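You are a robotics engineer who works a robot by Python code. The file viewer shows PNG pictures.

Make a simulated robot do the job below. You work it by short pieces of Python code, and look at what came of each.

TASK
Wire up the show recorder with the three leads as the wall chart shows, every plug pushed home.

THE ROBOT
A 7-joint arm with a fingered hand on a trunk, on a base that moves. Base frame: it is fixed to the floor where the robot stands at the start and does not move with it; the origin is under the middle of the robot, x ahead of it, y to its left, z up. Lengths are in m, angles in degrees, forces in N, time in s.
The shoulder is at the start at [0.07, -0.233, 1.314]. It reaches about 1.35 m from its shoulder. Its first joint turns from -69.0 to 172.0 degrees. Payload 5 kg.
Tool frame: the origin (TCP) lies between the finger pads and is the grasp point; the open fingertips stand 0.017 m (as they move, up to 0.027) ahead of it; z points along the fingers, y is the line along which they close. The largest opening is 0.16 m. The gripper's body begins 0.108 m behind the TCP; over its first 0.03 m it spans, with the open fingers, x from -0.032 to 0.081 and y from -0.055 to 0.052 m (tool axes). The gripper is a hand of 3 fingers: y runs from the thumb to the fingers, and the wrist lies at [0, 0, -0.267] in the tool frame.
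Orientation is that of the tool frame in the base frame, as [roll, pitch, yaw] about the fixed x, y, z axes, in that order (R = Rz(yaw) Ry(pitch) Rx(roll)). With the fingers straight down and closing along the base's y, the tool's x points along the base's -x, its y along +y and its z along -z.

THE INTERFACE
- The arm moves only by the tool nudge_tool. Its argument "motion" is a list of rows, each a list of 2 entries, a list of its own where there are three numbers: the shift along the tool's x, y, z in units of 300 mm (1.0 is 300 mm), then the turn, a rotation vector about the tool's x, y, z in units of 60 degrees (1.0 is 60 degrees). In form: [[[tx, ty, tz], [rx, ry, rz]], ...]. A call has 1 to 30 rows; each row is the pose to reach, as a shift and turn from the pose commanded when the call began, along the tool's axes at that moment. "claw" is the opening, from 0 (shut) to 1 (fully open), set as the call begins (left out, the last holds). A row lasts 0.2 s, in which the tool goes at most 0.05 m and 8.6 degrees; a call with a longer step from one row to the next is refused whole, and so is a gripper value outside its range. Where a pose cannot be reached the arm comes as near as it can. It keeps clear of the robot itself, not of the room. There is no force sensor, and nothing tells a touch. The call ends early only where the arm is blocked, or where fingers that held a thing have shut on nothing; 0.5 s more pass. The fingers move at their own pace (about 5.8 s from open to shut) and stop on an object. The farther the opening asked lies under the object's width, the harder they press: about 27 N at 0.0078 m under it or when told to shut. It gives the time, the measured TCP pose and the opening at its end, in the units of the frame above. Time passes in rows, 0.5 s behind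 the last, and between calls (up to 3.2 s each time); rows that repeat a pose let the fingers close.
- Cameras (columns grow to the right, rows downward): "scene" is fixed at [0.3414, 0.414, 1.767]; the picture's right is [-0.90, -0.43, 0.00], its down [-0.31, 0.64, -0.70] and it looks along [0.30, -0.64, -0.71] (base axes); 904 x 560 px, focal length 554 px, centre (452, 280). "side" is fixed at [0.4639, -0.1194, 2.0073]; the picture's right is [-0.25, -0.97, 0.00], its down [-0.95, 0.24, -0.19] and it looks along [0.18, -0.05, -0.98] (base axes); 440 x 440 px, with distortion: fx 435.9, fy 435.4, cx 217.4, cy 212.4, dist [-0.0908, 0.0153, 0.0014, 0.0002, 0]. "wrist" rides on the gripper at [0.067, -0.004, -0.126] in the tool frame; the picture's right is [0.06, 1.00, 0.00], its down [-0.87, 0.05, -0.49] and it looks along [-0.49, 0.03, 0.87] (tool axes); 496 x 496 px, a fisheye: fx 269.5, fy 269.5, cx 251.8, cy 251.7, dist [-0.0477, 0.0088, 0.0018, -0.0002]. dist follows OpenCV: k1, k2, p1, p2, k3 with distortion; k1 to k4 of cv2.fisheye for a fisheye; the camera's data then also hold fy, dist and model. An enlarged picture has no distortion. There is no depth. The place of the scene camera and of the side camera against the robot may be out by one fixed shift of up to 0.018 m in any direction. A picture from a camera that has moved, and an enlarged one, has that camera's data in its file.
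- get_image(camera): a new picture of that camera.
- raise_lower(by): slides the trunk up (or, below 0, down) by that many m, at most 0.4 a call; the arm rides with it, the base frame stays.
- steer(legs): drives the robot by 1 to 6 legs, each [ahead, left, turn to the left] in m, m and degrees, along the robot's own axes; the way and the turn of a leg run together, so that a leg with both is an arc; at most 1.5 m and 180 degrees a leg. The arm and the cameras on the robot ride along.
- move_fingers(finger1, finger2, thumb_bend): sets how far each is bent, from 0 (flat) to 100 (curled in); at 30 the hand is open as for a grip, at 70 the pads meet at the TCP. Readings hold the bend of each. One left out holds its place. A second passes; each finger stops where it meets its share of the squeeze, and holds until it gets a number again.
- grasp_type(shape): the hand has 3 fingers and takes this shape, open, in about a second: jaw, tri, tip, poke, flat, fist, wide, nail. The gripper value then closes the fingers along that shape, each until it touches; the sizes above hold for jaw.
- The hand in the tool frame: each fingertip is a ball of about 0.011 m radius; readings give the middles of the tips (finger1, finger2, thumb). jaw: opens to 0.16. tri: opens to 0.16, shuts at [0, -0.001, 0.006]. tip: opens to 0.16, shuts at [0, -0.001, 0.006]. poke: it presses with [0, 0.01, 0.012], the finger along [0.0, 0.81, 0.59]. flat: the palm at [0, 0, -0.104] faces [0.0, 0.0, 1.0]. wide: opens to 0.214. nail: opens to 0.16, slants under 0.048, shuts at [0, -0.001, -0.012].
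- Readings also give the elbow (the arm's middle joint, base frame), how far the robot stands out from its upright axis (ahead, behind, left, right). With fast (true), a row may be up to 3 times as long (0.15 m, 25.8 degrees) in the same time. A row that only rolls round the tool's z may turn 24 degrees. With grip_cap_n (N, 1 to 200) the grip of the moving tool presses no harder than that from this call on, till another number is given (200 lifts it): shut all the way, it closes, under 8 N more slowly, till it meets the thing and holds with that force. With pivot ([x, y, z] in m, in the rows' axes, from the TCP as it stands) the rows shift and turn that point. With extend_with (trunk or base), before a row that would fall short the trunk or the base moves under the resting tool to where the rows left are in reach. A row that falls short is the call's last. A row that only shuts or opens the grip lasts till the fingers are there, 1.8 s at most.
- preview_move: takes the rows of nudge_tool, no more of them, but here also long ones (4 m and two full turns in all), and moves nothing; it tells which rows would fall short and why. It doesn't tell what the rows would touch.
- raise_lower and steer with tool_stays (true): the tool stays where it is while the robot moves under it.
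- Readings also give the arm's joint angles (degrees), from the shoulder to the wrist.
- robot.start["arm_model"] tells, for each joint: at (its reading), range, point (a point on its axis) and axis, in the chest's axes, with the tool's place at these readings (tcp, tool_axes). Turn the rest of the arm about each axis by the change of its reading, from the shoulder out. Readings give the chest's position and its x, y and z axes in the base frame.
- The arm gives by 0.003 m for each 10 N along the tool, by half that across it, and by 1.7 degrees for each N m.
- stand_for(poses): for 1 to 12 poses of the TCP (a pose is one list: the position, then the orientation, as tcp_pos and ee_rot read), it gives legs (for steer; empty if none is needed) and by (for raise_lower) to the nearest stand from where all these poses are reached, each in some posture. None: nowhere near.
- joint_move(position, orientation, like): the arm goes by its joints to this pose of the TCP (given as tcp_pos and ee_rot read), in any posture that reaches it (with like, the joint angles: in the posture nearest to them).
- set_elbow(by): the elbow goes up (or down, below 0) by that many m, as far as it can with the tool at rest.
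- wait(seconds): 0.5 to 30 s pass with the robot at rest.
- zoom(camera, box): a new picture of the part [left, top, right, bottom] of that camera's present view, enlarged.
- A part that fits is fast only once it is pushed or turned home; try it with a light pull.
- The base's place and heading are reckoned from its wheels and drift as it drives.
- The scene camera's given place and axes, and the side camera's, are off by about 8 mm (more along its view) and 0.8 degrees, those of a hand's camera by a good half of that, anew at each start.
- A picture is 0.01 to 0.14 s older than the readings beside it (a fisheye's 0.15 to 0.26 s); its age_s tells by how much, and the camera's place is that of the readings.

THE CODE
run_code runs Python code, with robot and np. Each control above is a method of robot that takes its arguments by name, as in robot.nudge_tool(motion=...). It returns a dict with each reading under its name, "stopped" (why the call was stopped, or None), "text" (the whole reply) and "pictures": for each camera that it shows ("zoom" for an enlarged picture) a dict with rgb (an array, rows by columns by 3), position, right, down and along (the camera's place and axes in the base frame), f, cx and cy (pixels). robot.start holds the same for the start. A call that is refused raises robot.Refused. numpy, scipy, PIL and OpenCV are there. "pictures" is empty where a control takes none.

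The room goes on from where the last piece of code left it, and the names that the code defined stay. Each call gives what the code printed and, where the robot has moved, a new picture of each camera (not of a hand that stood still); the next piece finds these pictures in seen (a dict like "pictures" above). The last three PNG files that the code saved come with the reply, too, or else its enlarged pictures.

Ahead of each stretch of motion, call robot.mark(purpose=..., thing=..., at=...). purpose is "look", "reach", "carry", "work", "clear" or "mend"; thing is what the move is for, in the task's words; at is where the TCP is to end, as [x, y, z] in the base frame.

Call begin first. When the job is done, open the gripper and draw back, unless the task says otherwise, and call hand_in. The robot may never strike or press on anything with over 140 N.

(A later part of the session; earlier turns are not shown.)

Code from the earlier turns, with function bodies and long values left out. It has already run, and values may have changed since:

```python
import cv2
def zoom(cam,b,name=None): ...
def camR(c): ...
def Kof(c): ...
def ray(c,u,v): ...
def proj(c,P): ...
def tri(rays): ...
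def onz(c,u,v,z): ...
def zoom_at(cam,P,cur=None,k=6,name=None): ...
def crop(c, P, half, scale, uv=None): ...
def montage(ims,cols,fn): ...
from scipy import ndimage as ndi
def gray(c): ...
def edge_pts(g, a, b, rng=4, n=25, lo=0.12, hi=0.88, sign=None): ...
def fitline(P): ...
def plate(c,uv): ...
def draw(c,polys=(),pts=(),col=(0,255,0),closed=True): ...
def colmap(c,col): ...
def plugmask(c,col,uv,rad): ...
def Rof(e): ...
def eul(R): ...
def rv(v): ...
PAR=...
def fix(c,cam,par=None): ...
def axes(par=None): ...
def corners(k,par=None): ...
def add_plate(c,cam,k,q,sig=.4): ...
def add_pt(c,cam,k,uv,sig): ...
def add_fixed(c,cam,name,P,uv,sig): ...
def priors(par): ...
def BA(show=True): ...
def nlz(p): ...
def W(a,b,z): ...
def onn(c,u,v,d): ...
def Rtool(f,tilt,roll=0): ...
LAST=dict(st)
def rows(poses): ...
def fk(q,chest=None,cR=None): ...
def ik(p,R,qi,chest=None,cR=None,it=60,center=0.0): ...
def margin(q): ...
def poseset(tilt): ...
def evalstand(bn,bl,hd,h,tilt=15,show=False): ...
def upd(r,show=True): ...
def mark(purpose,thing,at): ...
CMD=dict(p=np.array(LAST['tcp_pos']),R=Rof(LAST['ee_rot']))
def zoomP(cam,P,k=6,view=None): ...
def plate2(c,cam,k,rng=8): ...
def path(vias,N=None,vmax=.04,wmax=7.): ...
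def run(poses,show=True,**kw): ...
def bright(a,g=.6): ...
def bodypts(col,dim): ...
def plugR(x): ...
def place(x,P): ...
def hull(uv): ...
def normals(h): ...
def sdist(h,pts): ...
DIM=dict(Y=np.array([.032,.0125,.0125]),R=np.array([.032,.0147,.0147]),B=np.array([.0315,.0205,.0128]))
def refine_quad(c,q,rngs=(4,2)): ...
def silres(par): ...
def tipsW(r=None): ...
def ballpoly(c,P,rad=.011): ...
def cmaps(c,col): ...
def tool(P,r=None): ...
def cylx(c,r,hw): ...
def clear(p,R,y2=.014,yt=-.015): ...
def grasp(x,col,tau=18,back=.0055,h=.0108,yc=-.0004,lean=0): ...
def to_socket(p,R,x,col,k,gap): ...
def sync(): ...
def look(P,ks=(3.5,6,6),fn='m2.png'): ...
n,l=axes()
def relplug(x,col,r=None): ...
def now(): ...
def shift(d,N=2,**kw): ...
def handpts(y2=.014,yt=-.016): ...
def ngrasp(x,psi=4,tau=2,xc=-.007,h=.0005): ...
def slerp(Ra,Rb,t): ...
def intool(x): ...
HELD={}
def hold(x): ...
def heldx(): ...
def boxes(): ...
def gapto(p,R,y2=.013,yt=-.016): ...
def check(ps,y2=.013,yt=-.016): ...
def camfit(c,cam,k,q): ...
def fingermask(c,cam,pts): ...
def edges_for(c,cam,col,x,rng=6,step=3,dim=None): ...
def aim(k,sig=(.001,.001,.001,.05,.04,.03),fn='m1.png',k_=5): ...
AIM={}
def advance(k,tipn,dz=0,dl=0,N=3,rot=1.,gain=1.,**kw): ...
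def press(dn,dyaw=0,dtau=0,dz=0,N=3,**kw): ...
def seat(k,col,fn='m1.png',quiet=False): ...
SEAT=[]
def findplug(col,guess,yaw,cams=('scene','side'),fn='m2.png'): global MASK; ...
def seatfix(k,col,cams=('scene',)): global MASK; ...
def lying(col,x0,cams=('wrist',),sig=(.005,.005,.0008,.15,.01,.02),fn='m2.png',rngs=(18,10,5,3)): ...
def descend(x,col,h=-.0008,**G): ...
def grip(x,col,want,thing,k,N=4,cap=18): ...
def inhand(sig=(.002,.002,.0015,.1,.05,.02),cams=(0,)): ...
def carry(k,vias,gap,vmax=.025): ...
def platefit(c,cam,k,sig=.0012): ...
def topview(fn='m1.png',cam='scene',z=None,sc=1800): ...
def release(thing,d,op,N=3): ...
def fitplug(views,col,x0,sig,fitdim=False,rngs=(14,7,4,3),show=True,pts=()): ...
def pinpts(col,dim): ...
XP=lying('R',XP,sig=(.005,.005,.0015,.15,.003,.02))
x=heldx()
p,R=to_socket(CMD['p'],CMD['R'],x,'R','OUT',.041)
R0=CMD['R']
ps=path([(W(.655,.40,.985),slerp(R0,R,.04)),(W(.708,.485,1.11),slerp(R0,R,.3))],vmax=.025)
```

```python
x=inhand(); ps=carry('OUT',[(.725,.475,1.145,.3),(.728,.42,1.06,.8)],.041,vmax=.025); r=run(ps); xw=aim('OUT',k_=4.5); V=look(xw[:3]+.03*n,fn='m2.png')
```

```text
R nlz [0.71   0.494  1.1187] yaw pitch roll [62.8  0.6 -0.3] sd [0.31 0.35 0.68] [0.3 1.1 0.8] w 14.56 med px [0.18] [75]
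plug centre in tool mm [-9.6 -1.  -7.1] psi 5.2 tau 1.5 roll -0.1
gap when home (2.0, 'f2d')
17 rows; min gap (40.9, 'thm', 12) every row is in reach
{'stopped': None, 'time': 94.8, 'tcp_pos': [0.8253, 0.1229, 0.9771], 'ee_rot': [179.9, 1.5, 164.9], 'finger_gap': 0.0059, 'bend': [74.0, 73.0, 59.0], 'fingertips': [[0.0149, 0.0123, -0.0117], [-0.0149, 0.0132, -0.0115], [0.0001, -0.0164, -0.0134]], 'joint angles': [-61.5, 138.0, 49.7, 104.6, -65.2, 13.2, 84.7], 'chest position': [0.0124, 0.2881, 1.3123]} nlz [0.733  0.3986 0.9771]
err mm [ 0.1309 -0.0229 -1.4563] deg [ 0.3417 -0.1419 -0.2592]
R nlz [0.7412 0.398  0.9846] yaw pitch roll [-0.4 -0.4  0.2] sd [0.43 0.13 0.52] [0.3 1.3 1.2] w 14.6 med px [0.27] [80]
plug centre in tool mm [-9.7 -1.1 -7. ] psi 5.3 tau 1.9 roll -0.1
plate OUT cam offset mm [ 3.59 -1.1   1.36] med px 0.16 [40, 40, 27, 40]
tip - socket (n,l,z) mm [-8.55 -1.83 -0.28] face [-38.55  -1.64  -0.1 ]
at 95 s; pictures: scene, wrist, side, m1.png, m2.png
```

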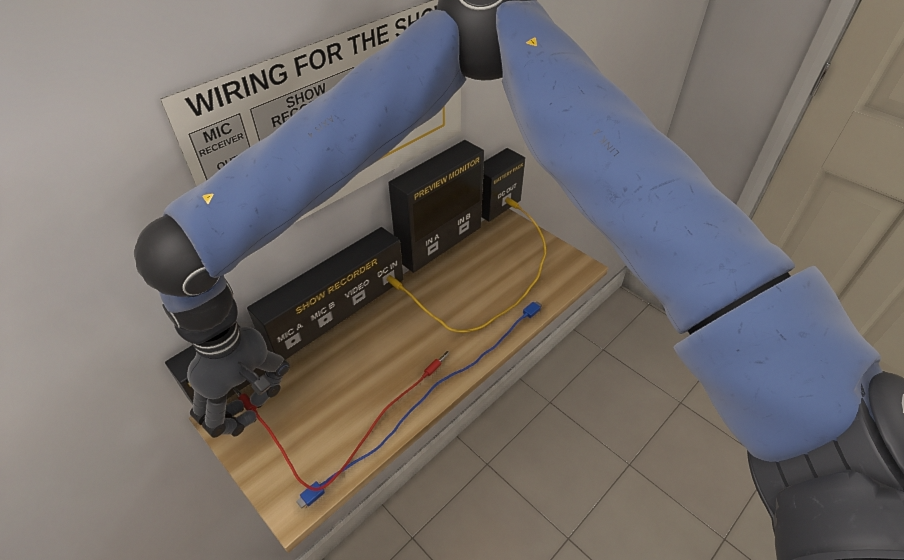

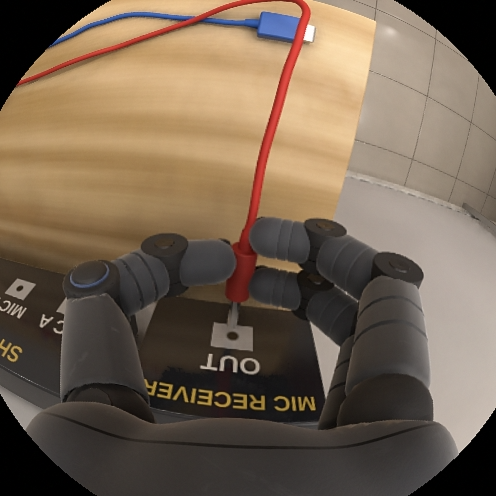

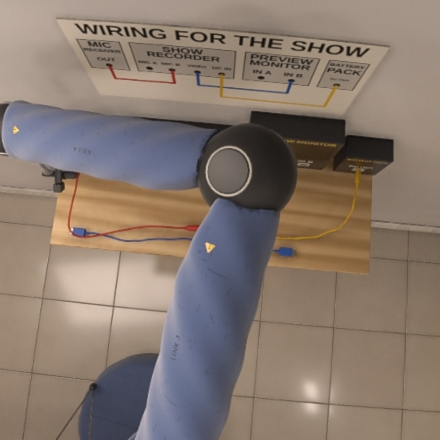

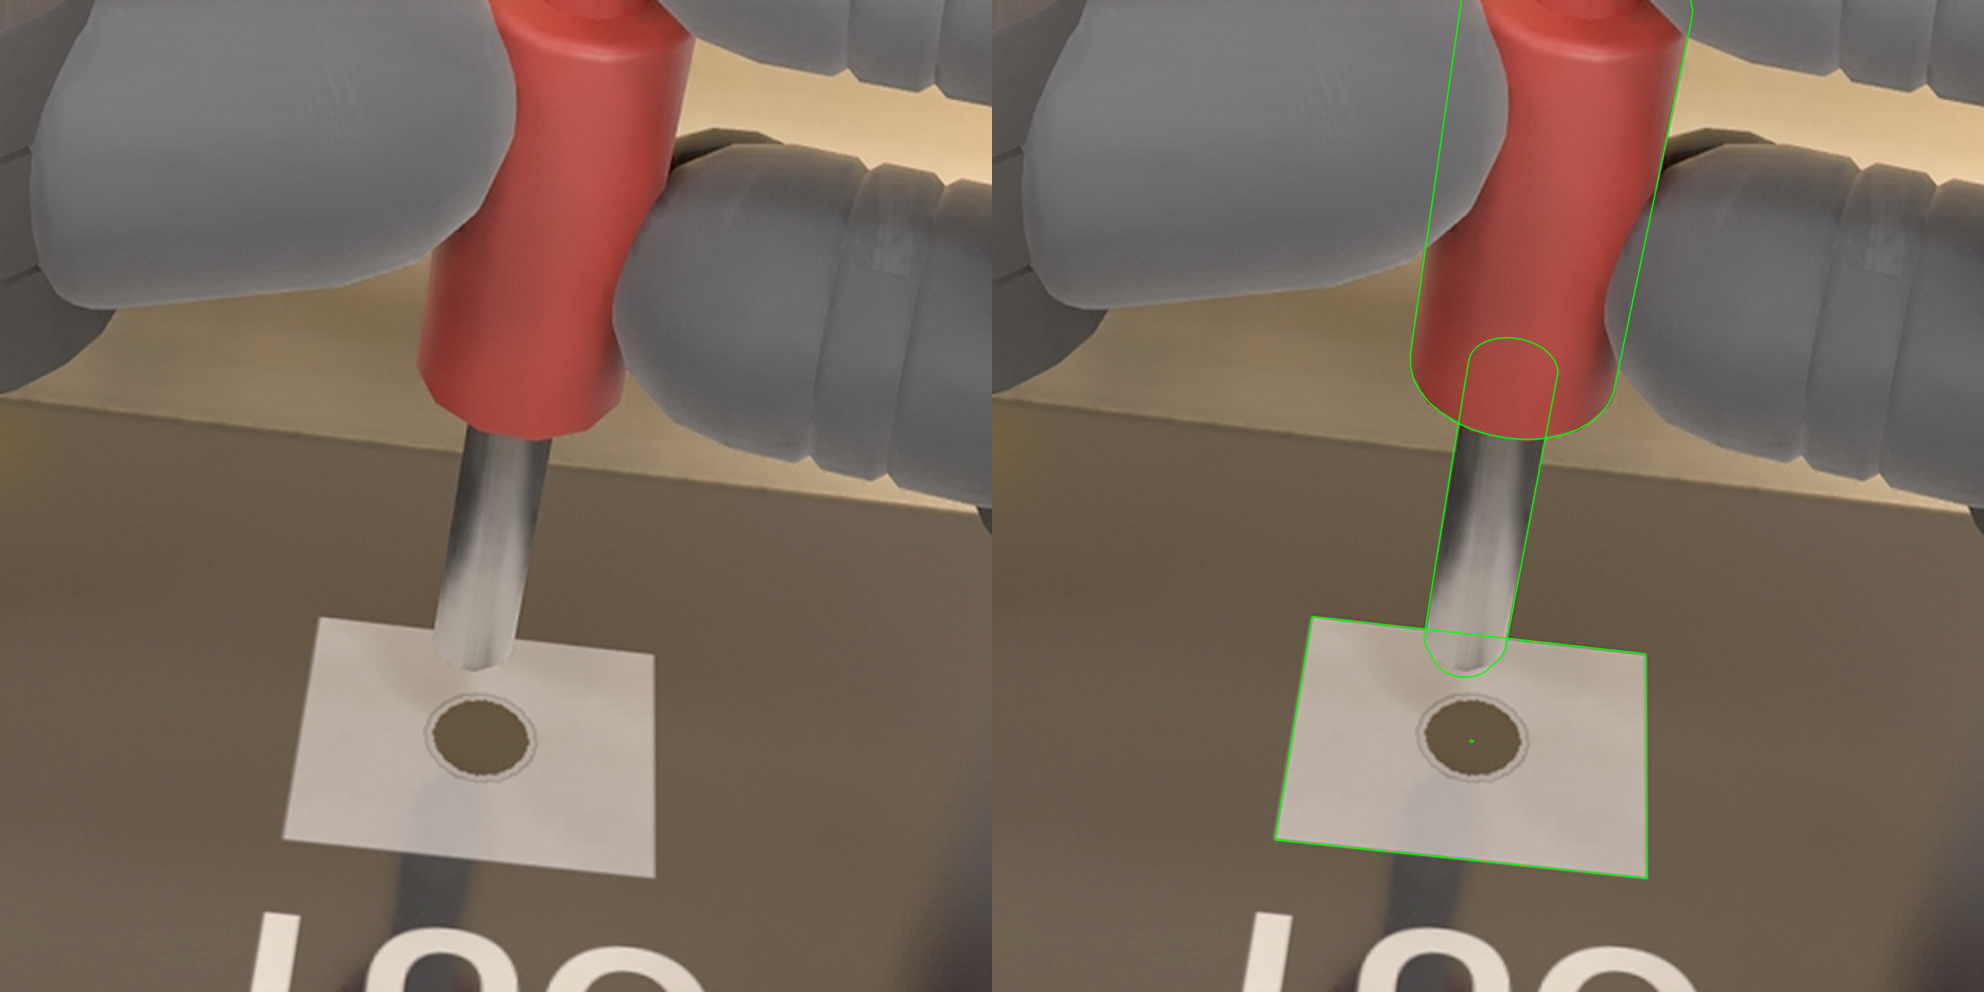

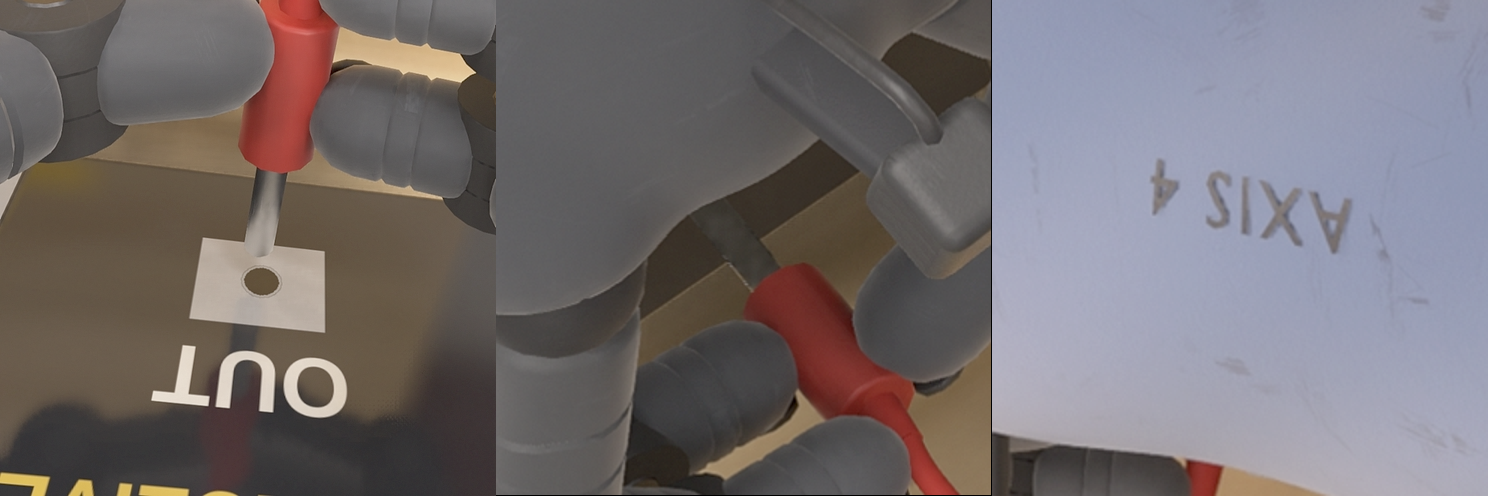

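```python
def mirror(k,fn='m2.png'):
    n,l=axes(); col=HELD['col']; fc=fix(AIM['c'],'wrist'); fc['position']=fc['position']+AIM['d']; cc=crop(fc,PAR[k],110,4)
    g=ndi.gaussian_filter(cc['rgb'].astype(float),(3,3,0)); lo=ndi.gaussian_filter(g,(40,40,0))
    q=proj(cc,corners(k)); m=np.zeros(g.shape[:2],np.uint8); cv2.fillPoly(m,[q.astype(np.int32)],1); o=g.copy()
    for v in(0,1): med=np.median(g[m==v],axis=0); o[m==v]=128+(g[m==v]-med)*(4 if v else 3)
    cc['rgb']=np.clip(o,0,255).astype(np.uint8); mir=lambda P:P-2*np.outer((P-PAR[k])@n,n)
    Ps=[place(AIM['xw'],f(col,DIM[col])) for f in(bodypts,pinpts)]
    montage([cc['rgb'],draw(cc,[hull(proj(cc,P)) for P in Ps]+[hull(proj(cc,mir(P))) for P in Ps])['rgb']],2,fn)
mirror('OUT')
x2,dim,im,E=fitplug([(dict(AIM['c'],position=AIM['c']['position']+AIM['d']),'wrist'),V[1]],'R',xw,(.002,.002,.002,.05,.05,.02),rngs=(10,5,3)); montage(im,2,'m1.png')
print(nlz(place(x2,np.array([.0459,0,0]))-PAR['OUT'])*1000)
```

```text
R nlz [0.7461 0.397  0.9845] yaw pitch roll [-0.4 -0.8  0.2] sd [0.26 0.09 0.35] [0.2 1.1 0.8] w 14.67 med px [0.33, 0.34] [83, 48]
[-7.2605 -1.7901 -2.0036]
at 95 s; pictures: m2.png, m1.png
```

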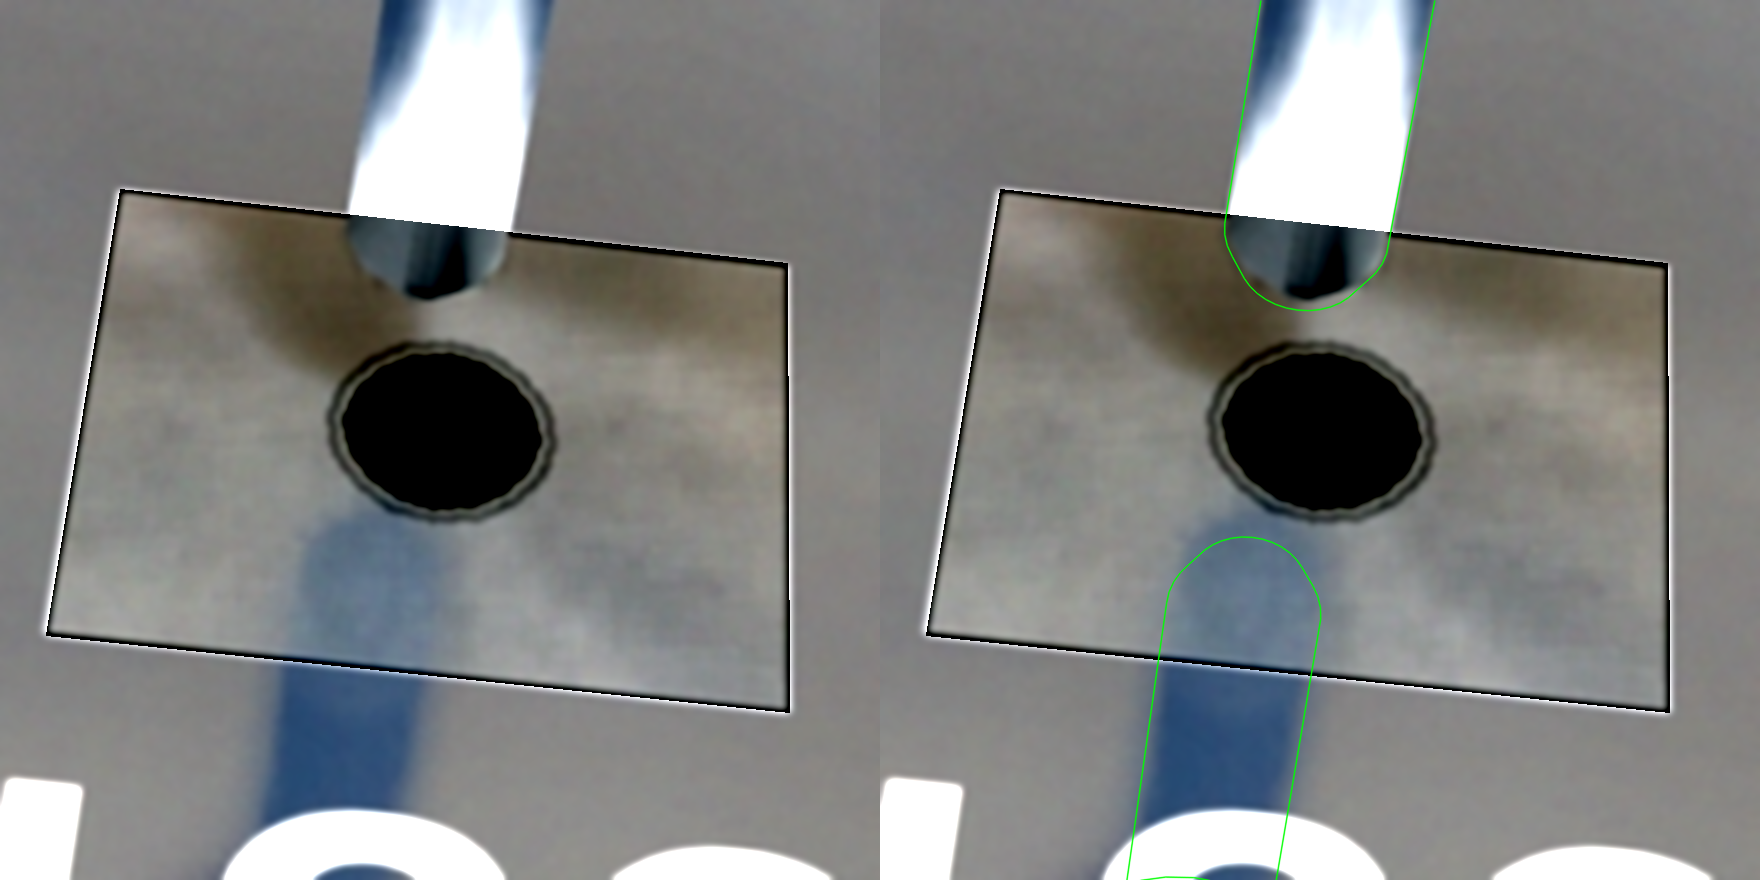

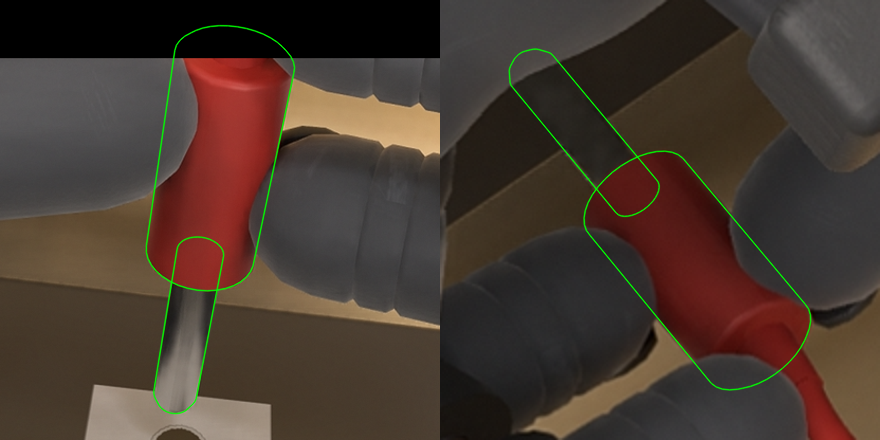

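```python
mark('work','red lead plug into OUT',PAR['OUT']-.025*n)
r=advance('OUT',-.003,dz=.0013,N=3,rot=0); xw=aim('OUT',k_=4); mirror('OUT')
```

```text
{'stopped': None, 'time': 95.8, 'tcp_pos': [0.8309, 0.1225, 0.9782], 'ee_rot': [179.9, 1.5, 165.0], 'finger_gap': 0.0059, 'bend': [74.0, 73.0, 59.0], 'fingertips': [[0.0149, 0.0123, -0.0117], [-0.0149, 0.0132, -0.0115], [0.0001, -0.0164, -0.0134]], 'joint angles': [-61.4, 138.3, 49.7, 103.8, -65.1, 13.6, 84.2], 'chest position': [0.0126, 0.2881, 1.3123]} nlz [0.7384 0.4002 0.9782]
err mm [-0.0212 -0.3072 -1.9386] deg [ 0.3418 -0.1416 -0.1592]
R nlz [0.748  0.4009 0.9869] yaw pitch roll [-0.3 -0.3  0.3] sd [0.33 0.09 0.49] [0.3 0.9 1.2] w 14.62 med px [0.21] [82]
plug centre in tool mm [-9.7 -1.1 -6.9] psi 5.3 tau 1.8 roll 0.1
plate OUT cam offset mm [ 0.53 -1.49  0.88] med px 0.08 [40, 40, 23, 40]
tip - socket (n,l,z) mm [-4.8   0.73  1.67] face [-34.8    0.87   1.81]
at 96 s; pictures: scene, wrist, side, m1.png, m2.png
```

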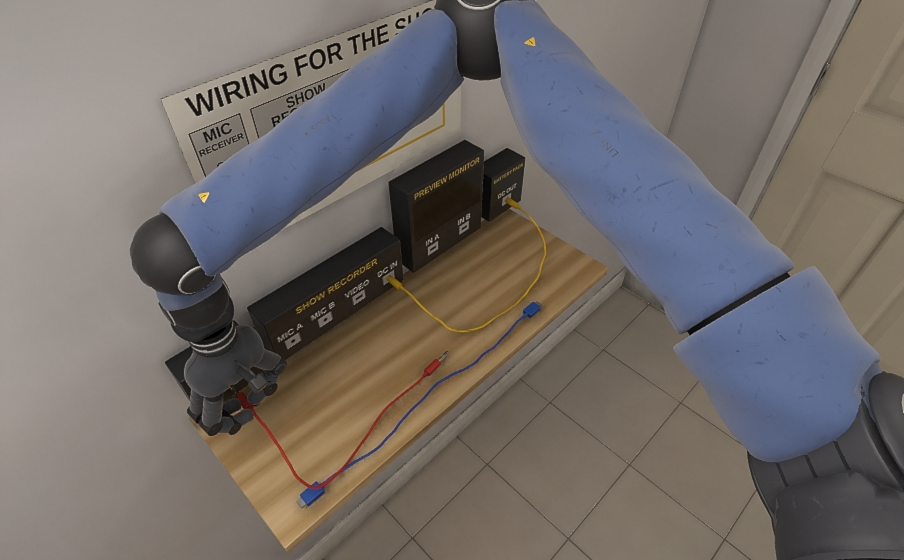

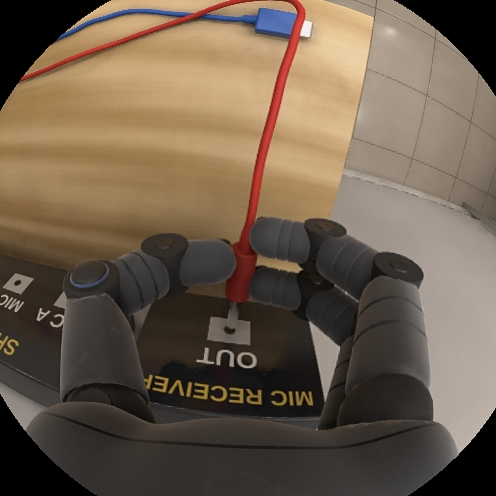

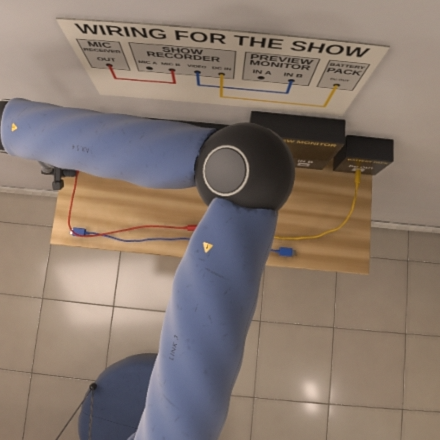

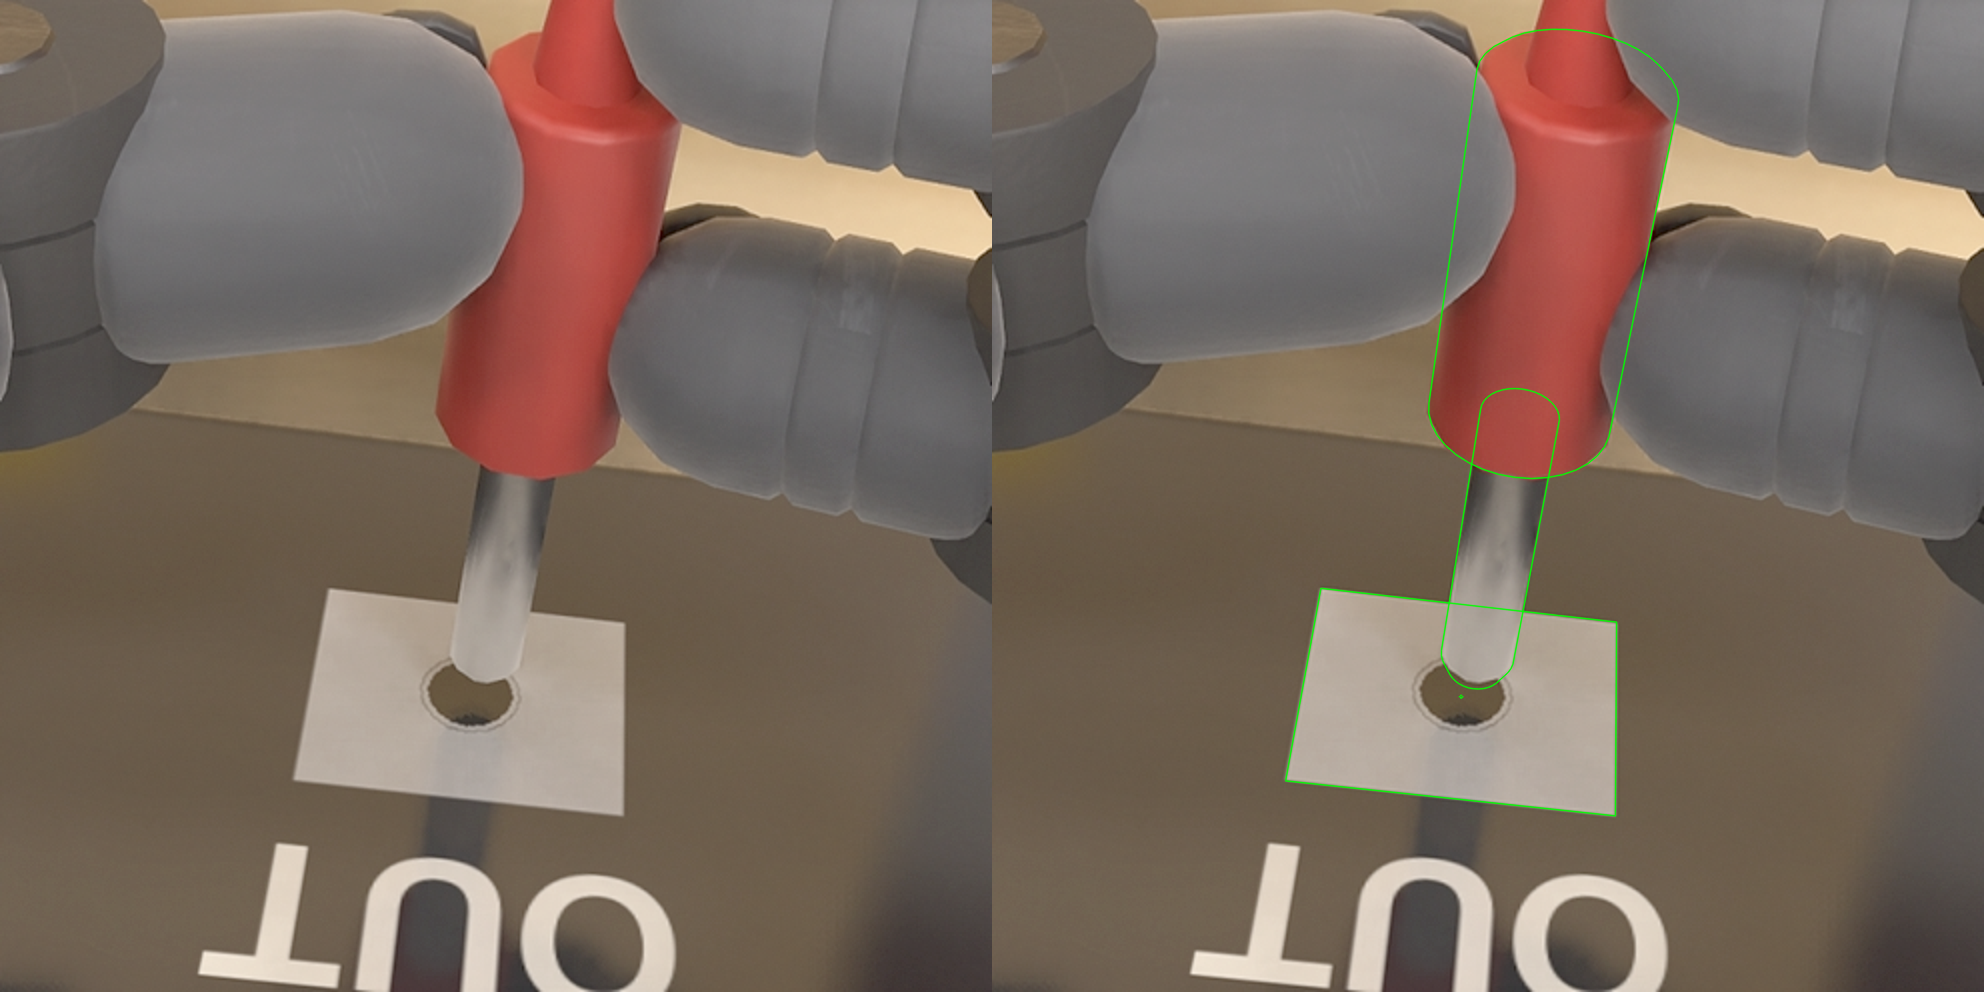

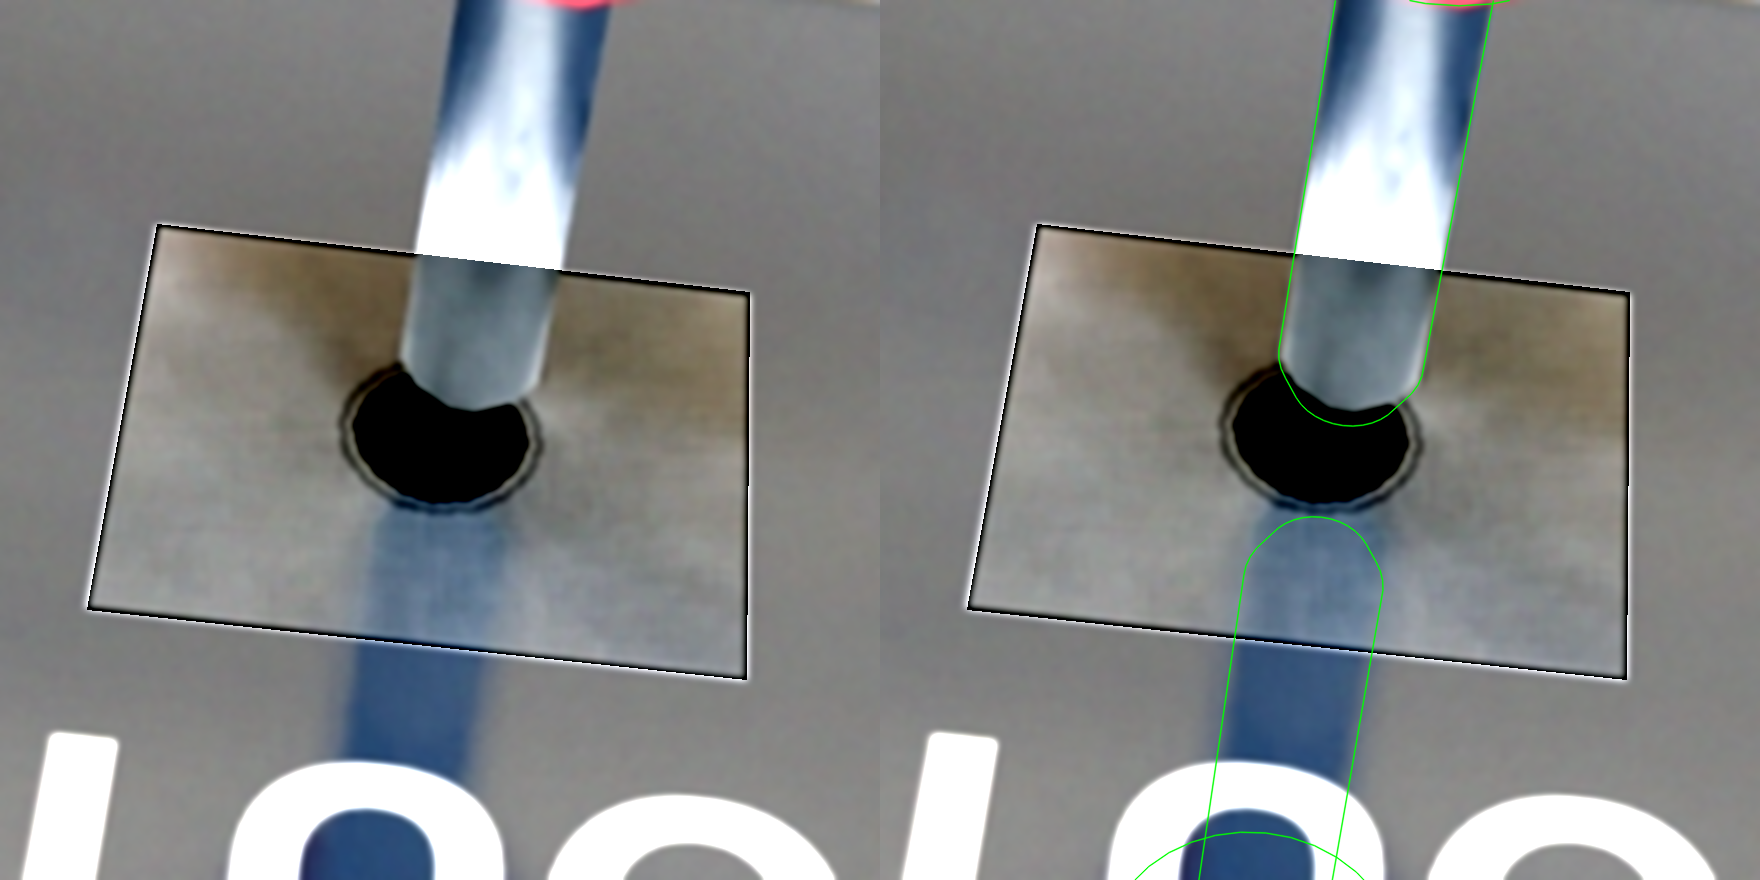

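```python
def push(dn,dl=0,dz=0,N=4,**kw):
    p0=CMD['p'].copy(); return run([(p0+W(dn*i/N,dl*min(1,i/1),dz*min(1,i/1)),CMD['R']) for i in range(1,N+1)],**kw)
r=push(.013,-.0006,0,N=5); xw=aim('OUT',k_=4)
```

```text
{'stopped': None, 'time': 97.1, 'tcp_pos': [0.8436, 0.1189, 0.9784], 'ee_rot': [179.9, 1.5, 165.0], 'finger_gap': 0.0058, 'bend': [74.0, 73.0, 59.0], 'fingertips': [[0.0149, 0.0123, -0.0117], [-0.0149, 0.0132, -0.0115], [0.0001, -0.0164, -0.0134]], 'joint angles': [-61.6, 138.6, 49.2, 102.0, -64.9, 14.3, 82.8], 'chest position': [0.0127, 0.2881, 1.3123]} nlz [0.7516 0.4011 0.9784]
err mm [ 0.1431  1.269  -1.7386] deg [ 0.3418 -0.1416 -0.1592]
R nlz [0.7604 0.4006 0.9865] yaw pitch roll [-0.2 -0.6  0.4] sd [0.32 0.09 0.49] [0.3 0.9 1.2] w 14.64 med px [0.23] [83]
plug centre in tool mm [-9.7 -1.1 -6.7] psi 5.3 tau 2.0 roll 0.2
plate OUT cam offset mm [ 1.05 -1.95  1.02] med px 0.05 [40, 40, 17, 40]
tip - socket (n,l,z) mm [ 8.1  -0.01  1.09] face [-21.89   0.07   1.43]
at 97 s; pictures: scene, wrist, side, m1.png
```

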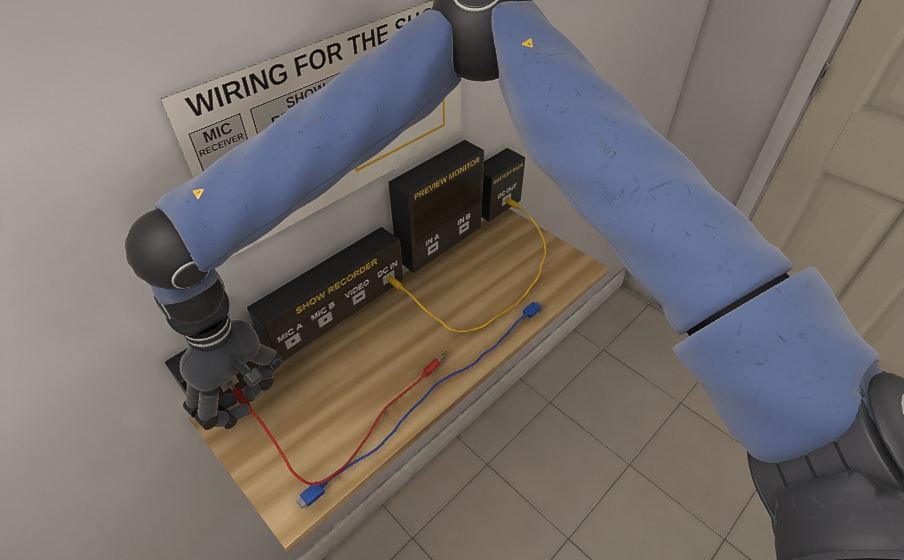

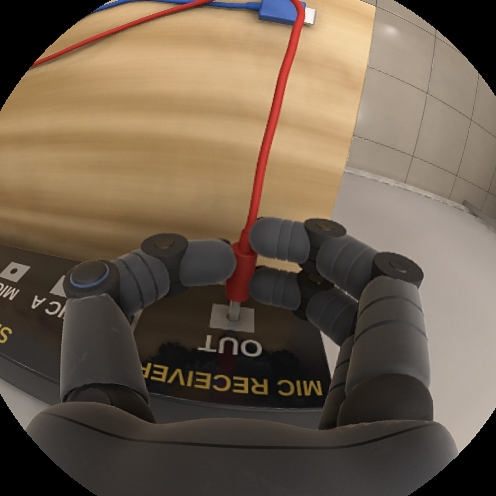

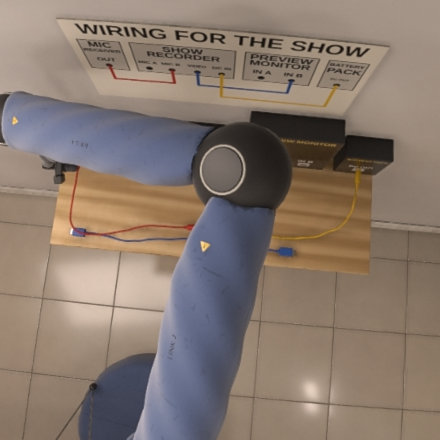

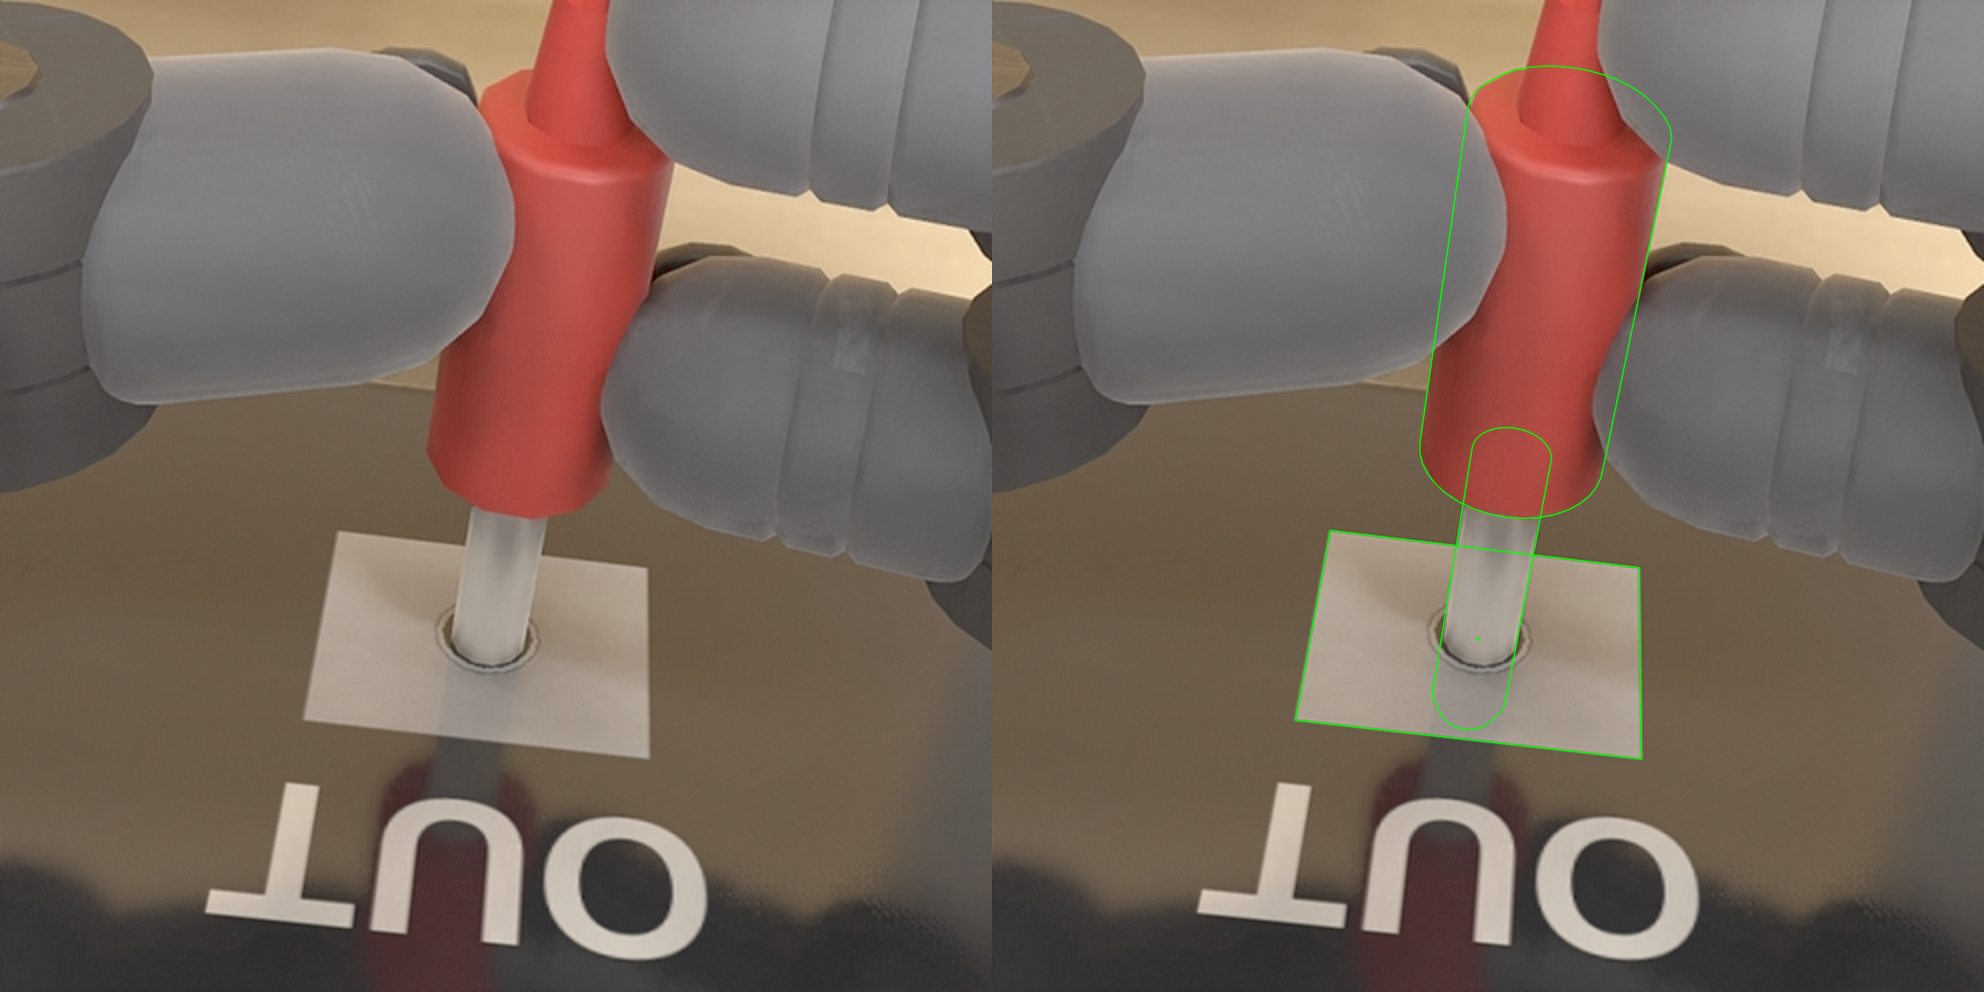

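```python
r=push(.0265,-.0002,0,N=8); SEAT.clear(); seat('OUT','R',fn='m2.png')
```

```text
{'stopped': None, 'time': 99.1, 'tcp_pos': [0.8643, 0.111, 0.9787], 'ee_rot': [179.9, 1.4, 165.1], 'finger_gap': 0.0055, 'bend': [74.0, 73.0, 59.0], 'fingertips': [[0.0149, 0.0123, -0.0117], [-0.0149, 0.0132, -0.0115], [0.0001, -0.0164, -0.0134]], 'joint angles': [-62.5, 139.1, 49.2, 98.5, -65.2, 15.3, 80.1], 'chest position': [0.013, 0.2863, 1.3131]} nlz [0.7737 0.4008 0.9787]
err mm [-4.203   1.1513 -1.4386] deg [ 0.3676 -0.0446 -0.0596]
plate OUT cam offset mm [ 1.96 -1.19  1.89] med px 0.05 [22, 25, 0, 2]
face - plate mm [0.3  0.25 0.45] tcp [0.7745 0.3986 0.9803] cmd [0.7779 0.3997 0.9801]
at 99 s; pictures: scene, wrist, side, m2.png
```

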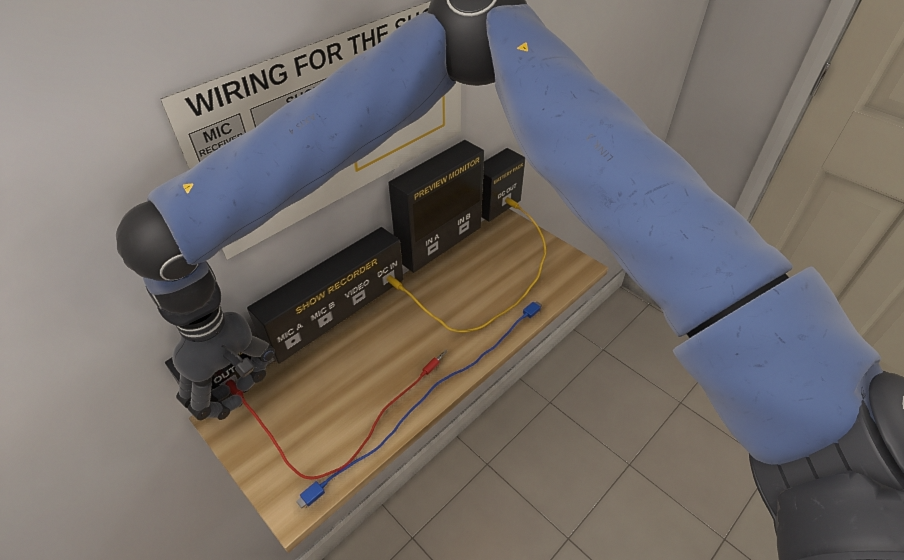

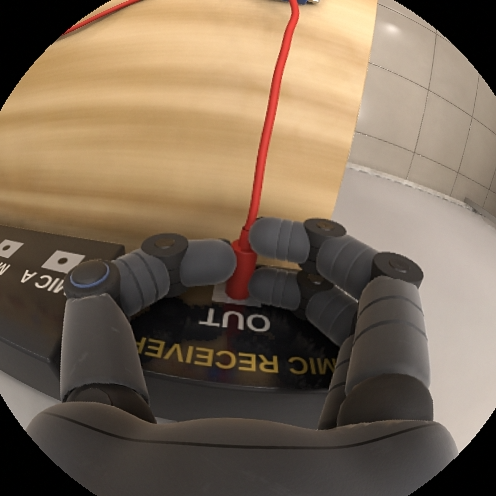

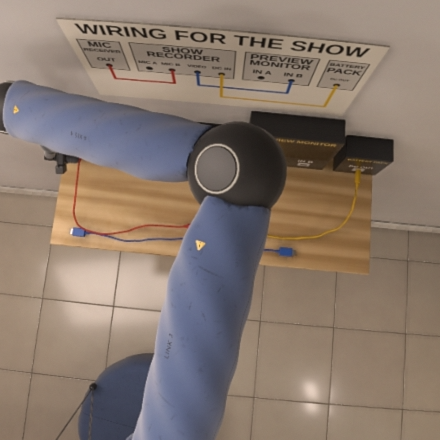

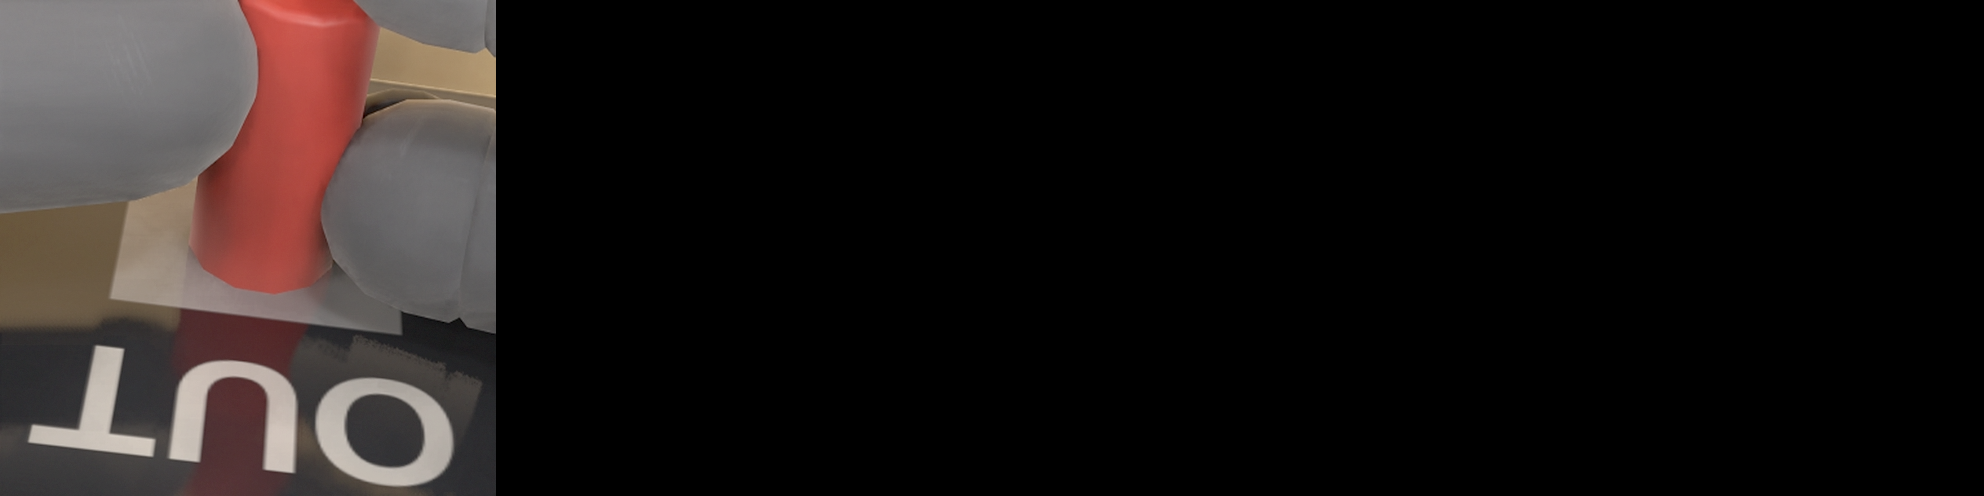

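```python
def presspull(a,b):
    p0=CMD['p'].copy(); n,l=axes(); return run([(p0+n*d,CMD['R']) for d in(a*.6,a,a+(b-a)*.3,a+(b-a)*.7,b)])
r=presspull(.002,-.007); seat('OUT','R',fn='m2.png'); topview()
```

```text
{'stopped': None, 'time': 100.4, 'tcp_pos': [0.8642, 0.1107, 0.9791], 'ee_rot': [179.9, 1.6, 164.9], 'finger_gap': 0.0053, 'bend': [74.0, 73.0, 59.0], 'fingertips': [[0.0149, 0.0123, -0.0117], [-0.0149, 0.0132, -0.0115], [0.0003, -0.0149, -0.0134]], 'joint angles': [-62.2, 139.0, 49.2, 99.0, -65.1, 15.1, 80.5], 'chest position': [0.0141, 0.2871, 1.3148]} nlz [0.7738 0.4005 0.9791]
err mm [ 2.8061  0.8352 -1.0386] deg [ 0.3159 -0.2385 -0.2589]
plate OUT cam offset mm [ 1.98 -0.91  2.02] med px 0.06 [21, 23, 0, 0]
face - plate mm [0.2  0.15 0.35] tcp [0.7745 0.3985 0.9808] cmd [0.7709 0.3997 0.9801]
at 100 s; pictures: scene, wrist, side, m2.png, m1.png
```

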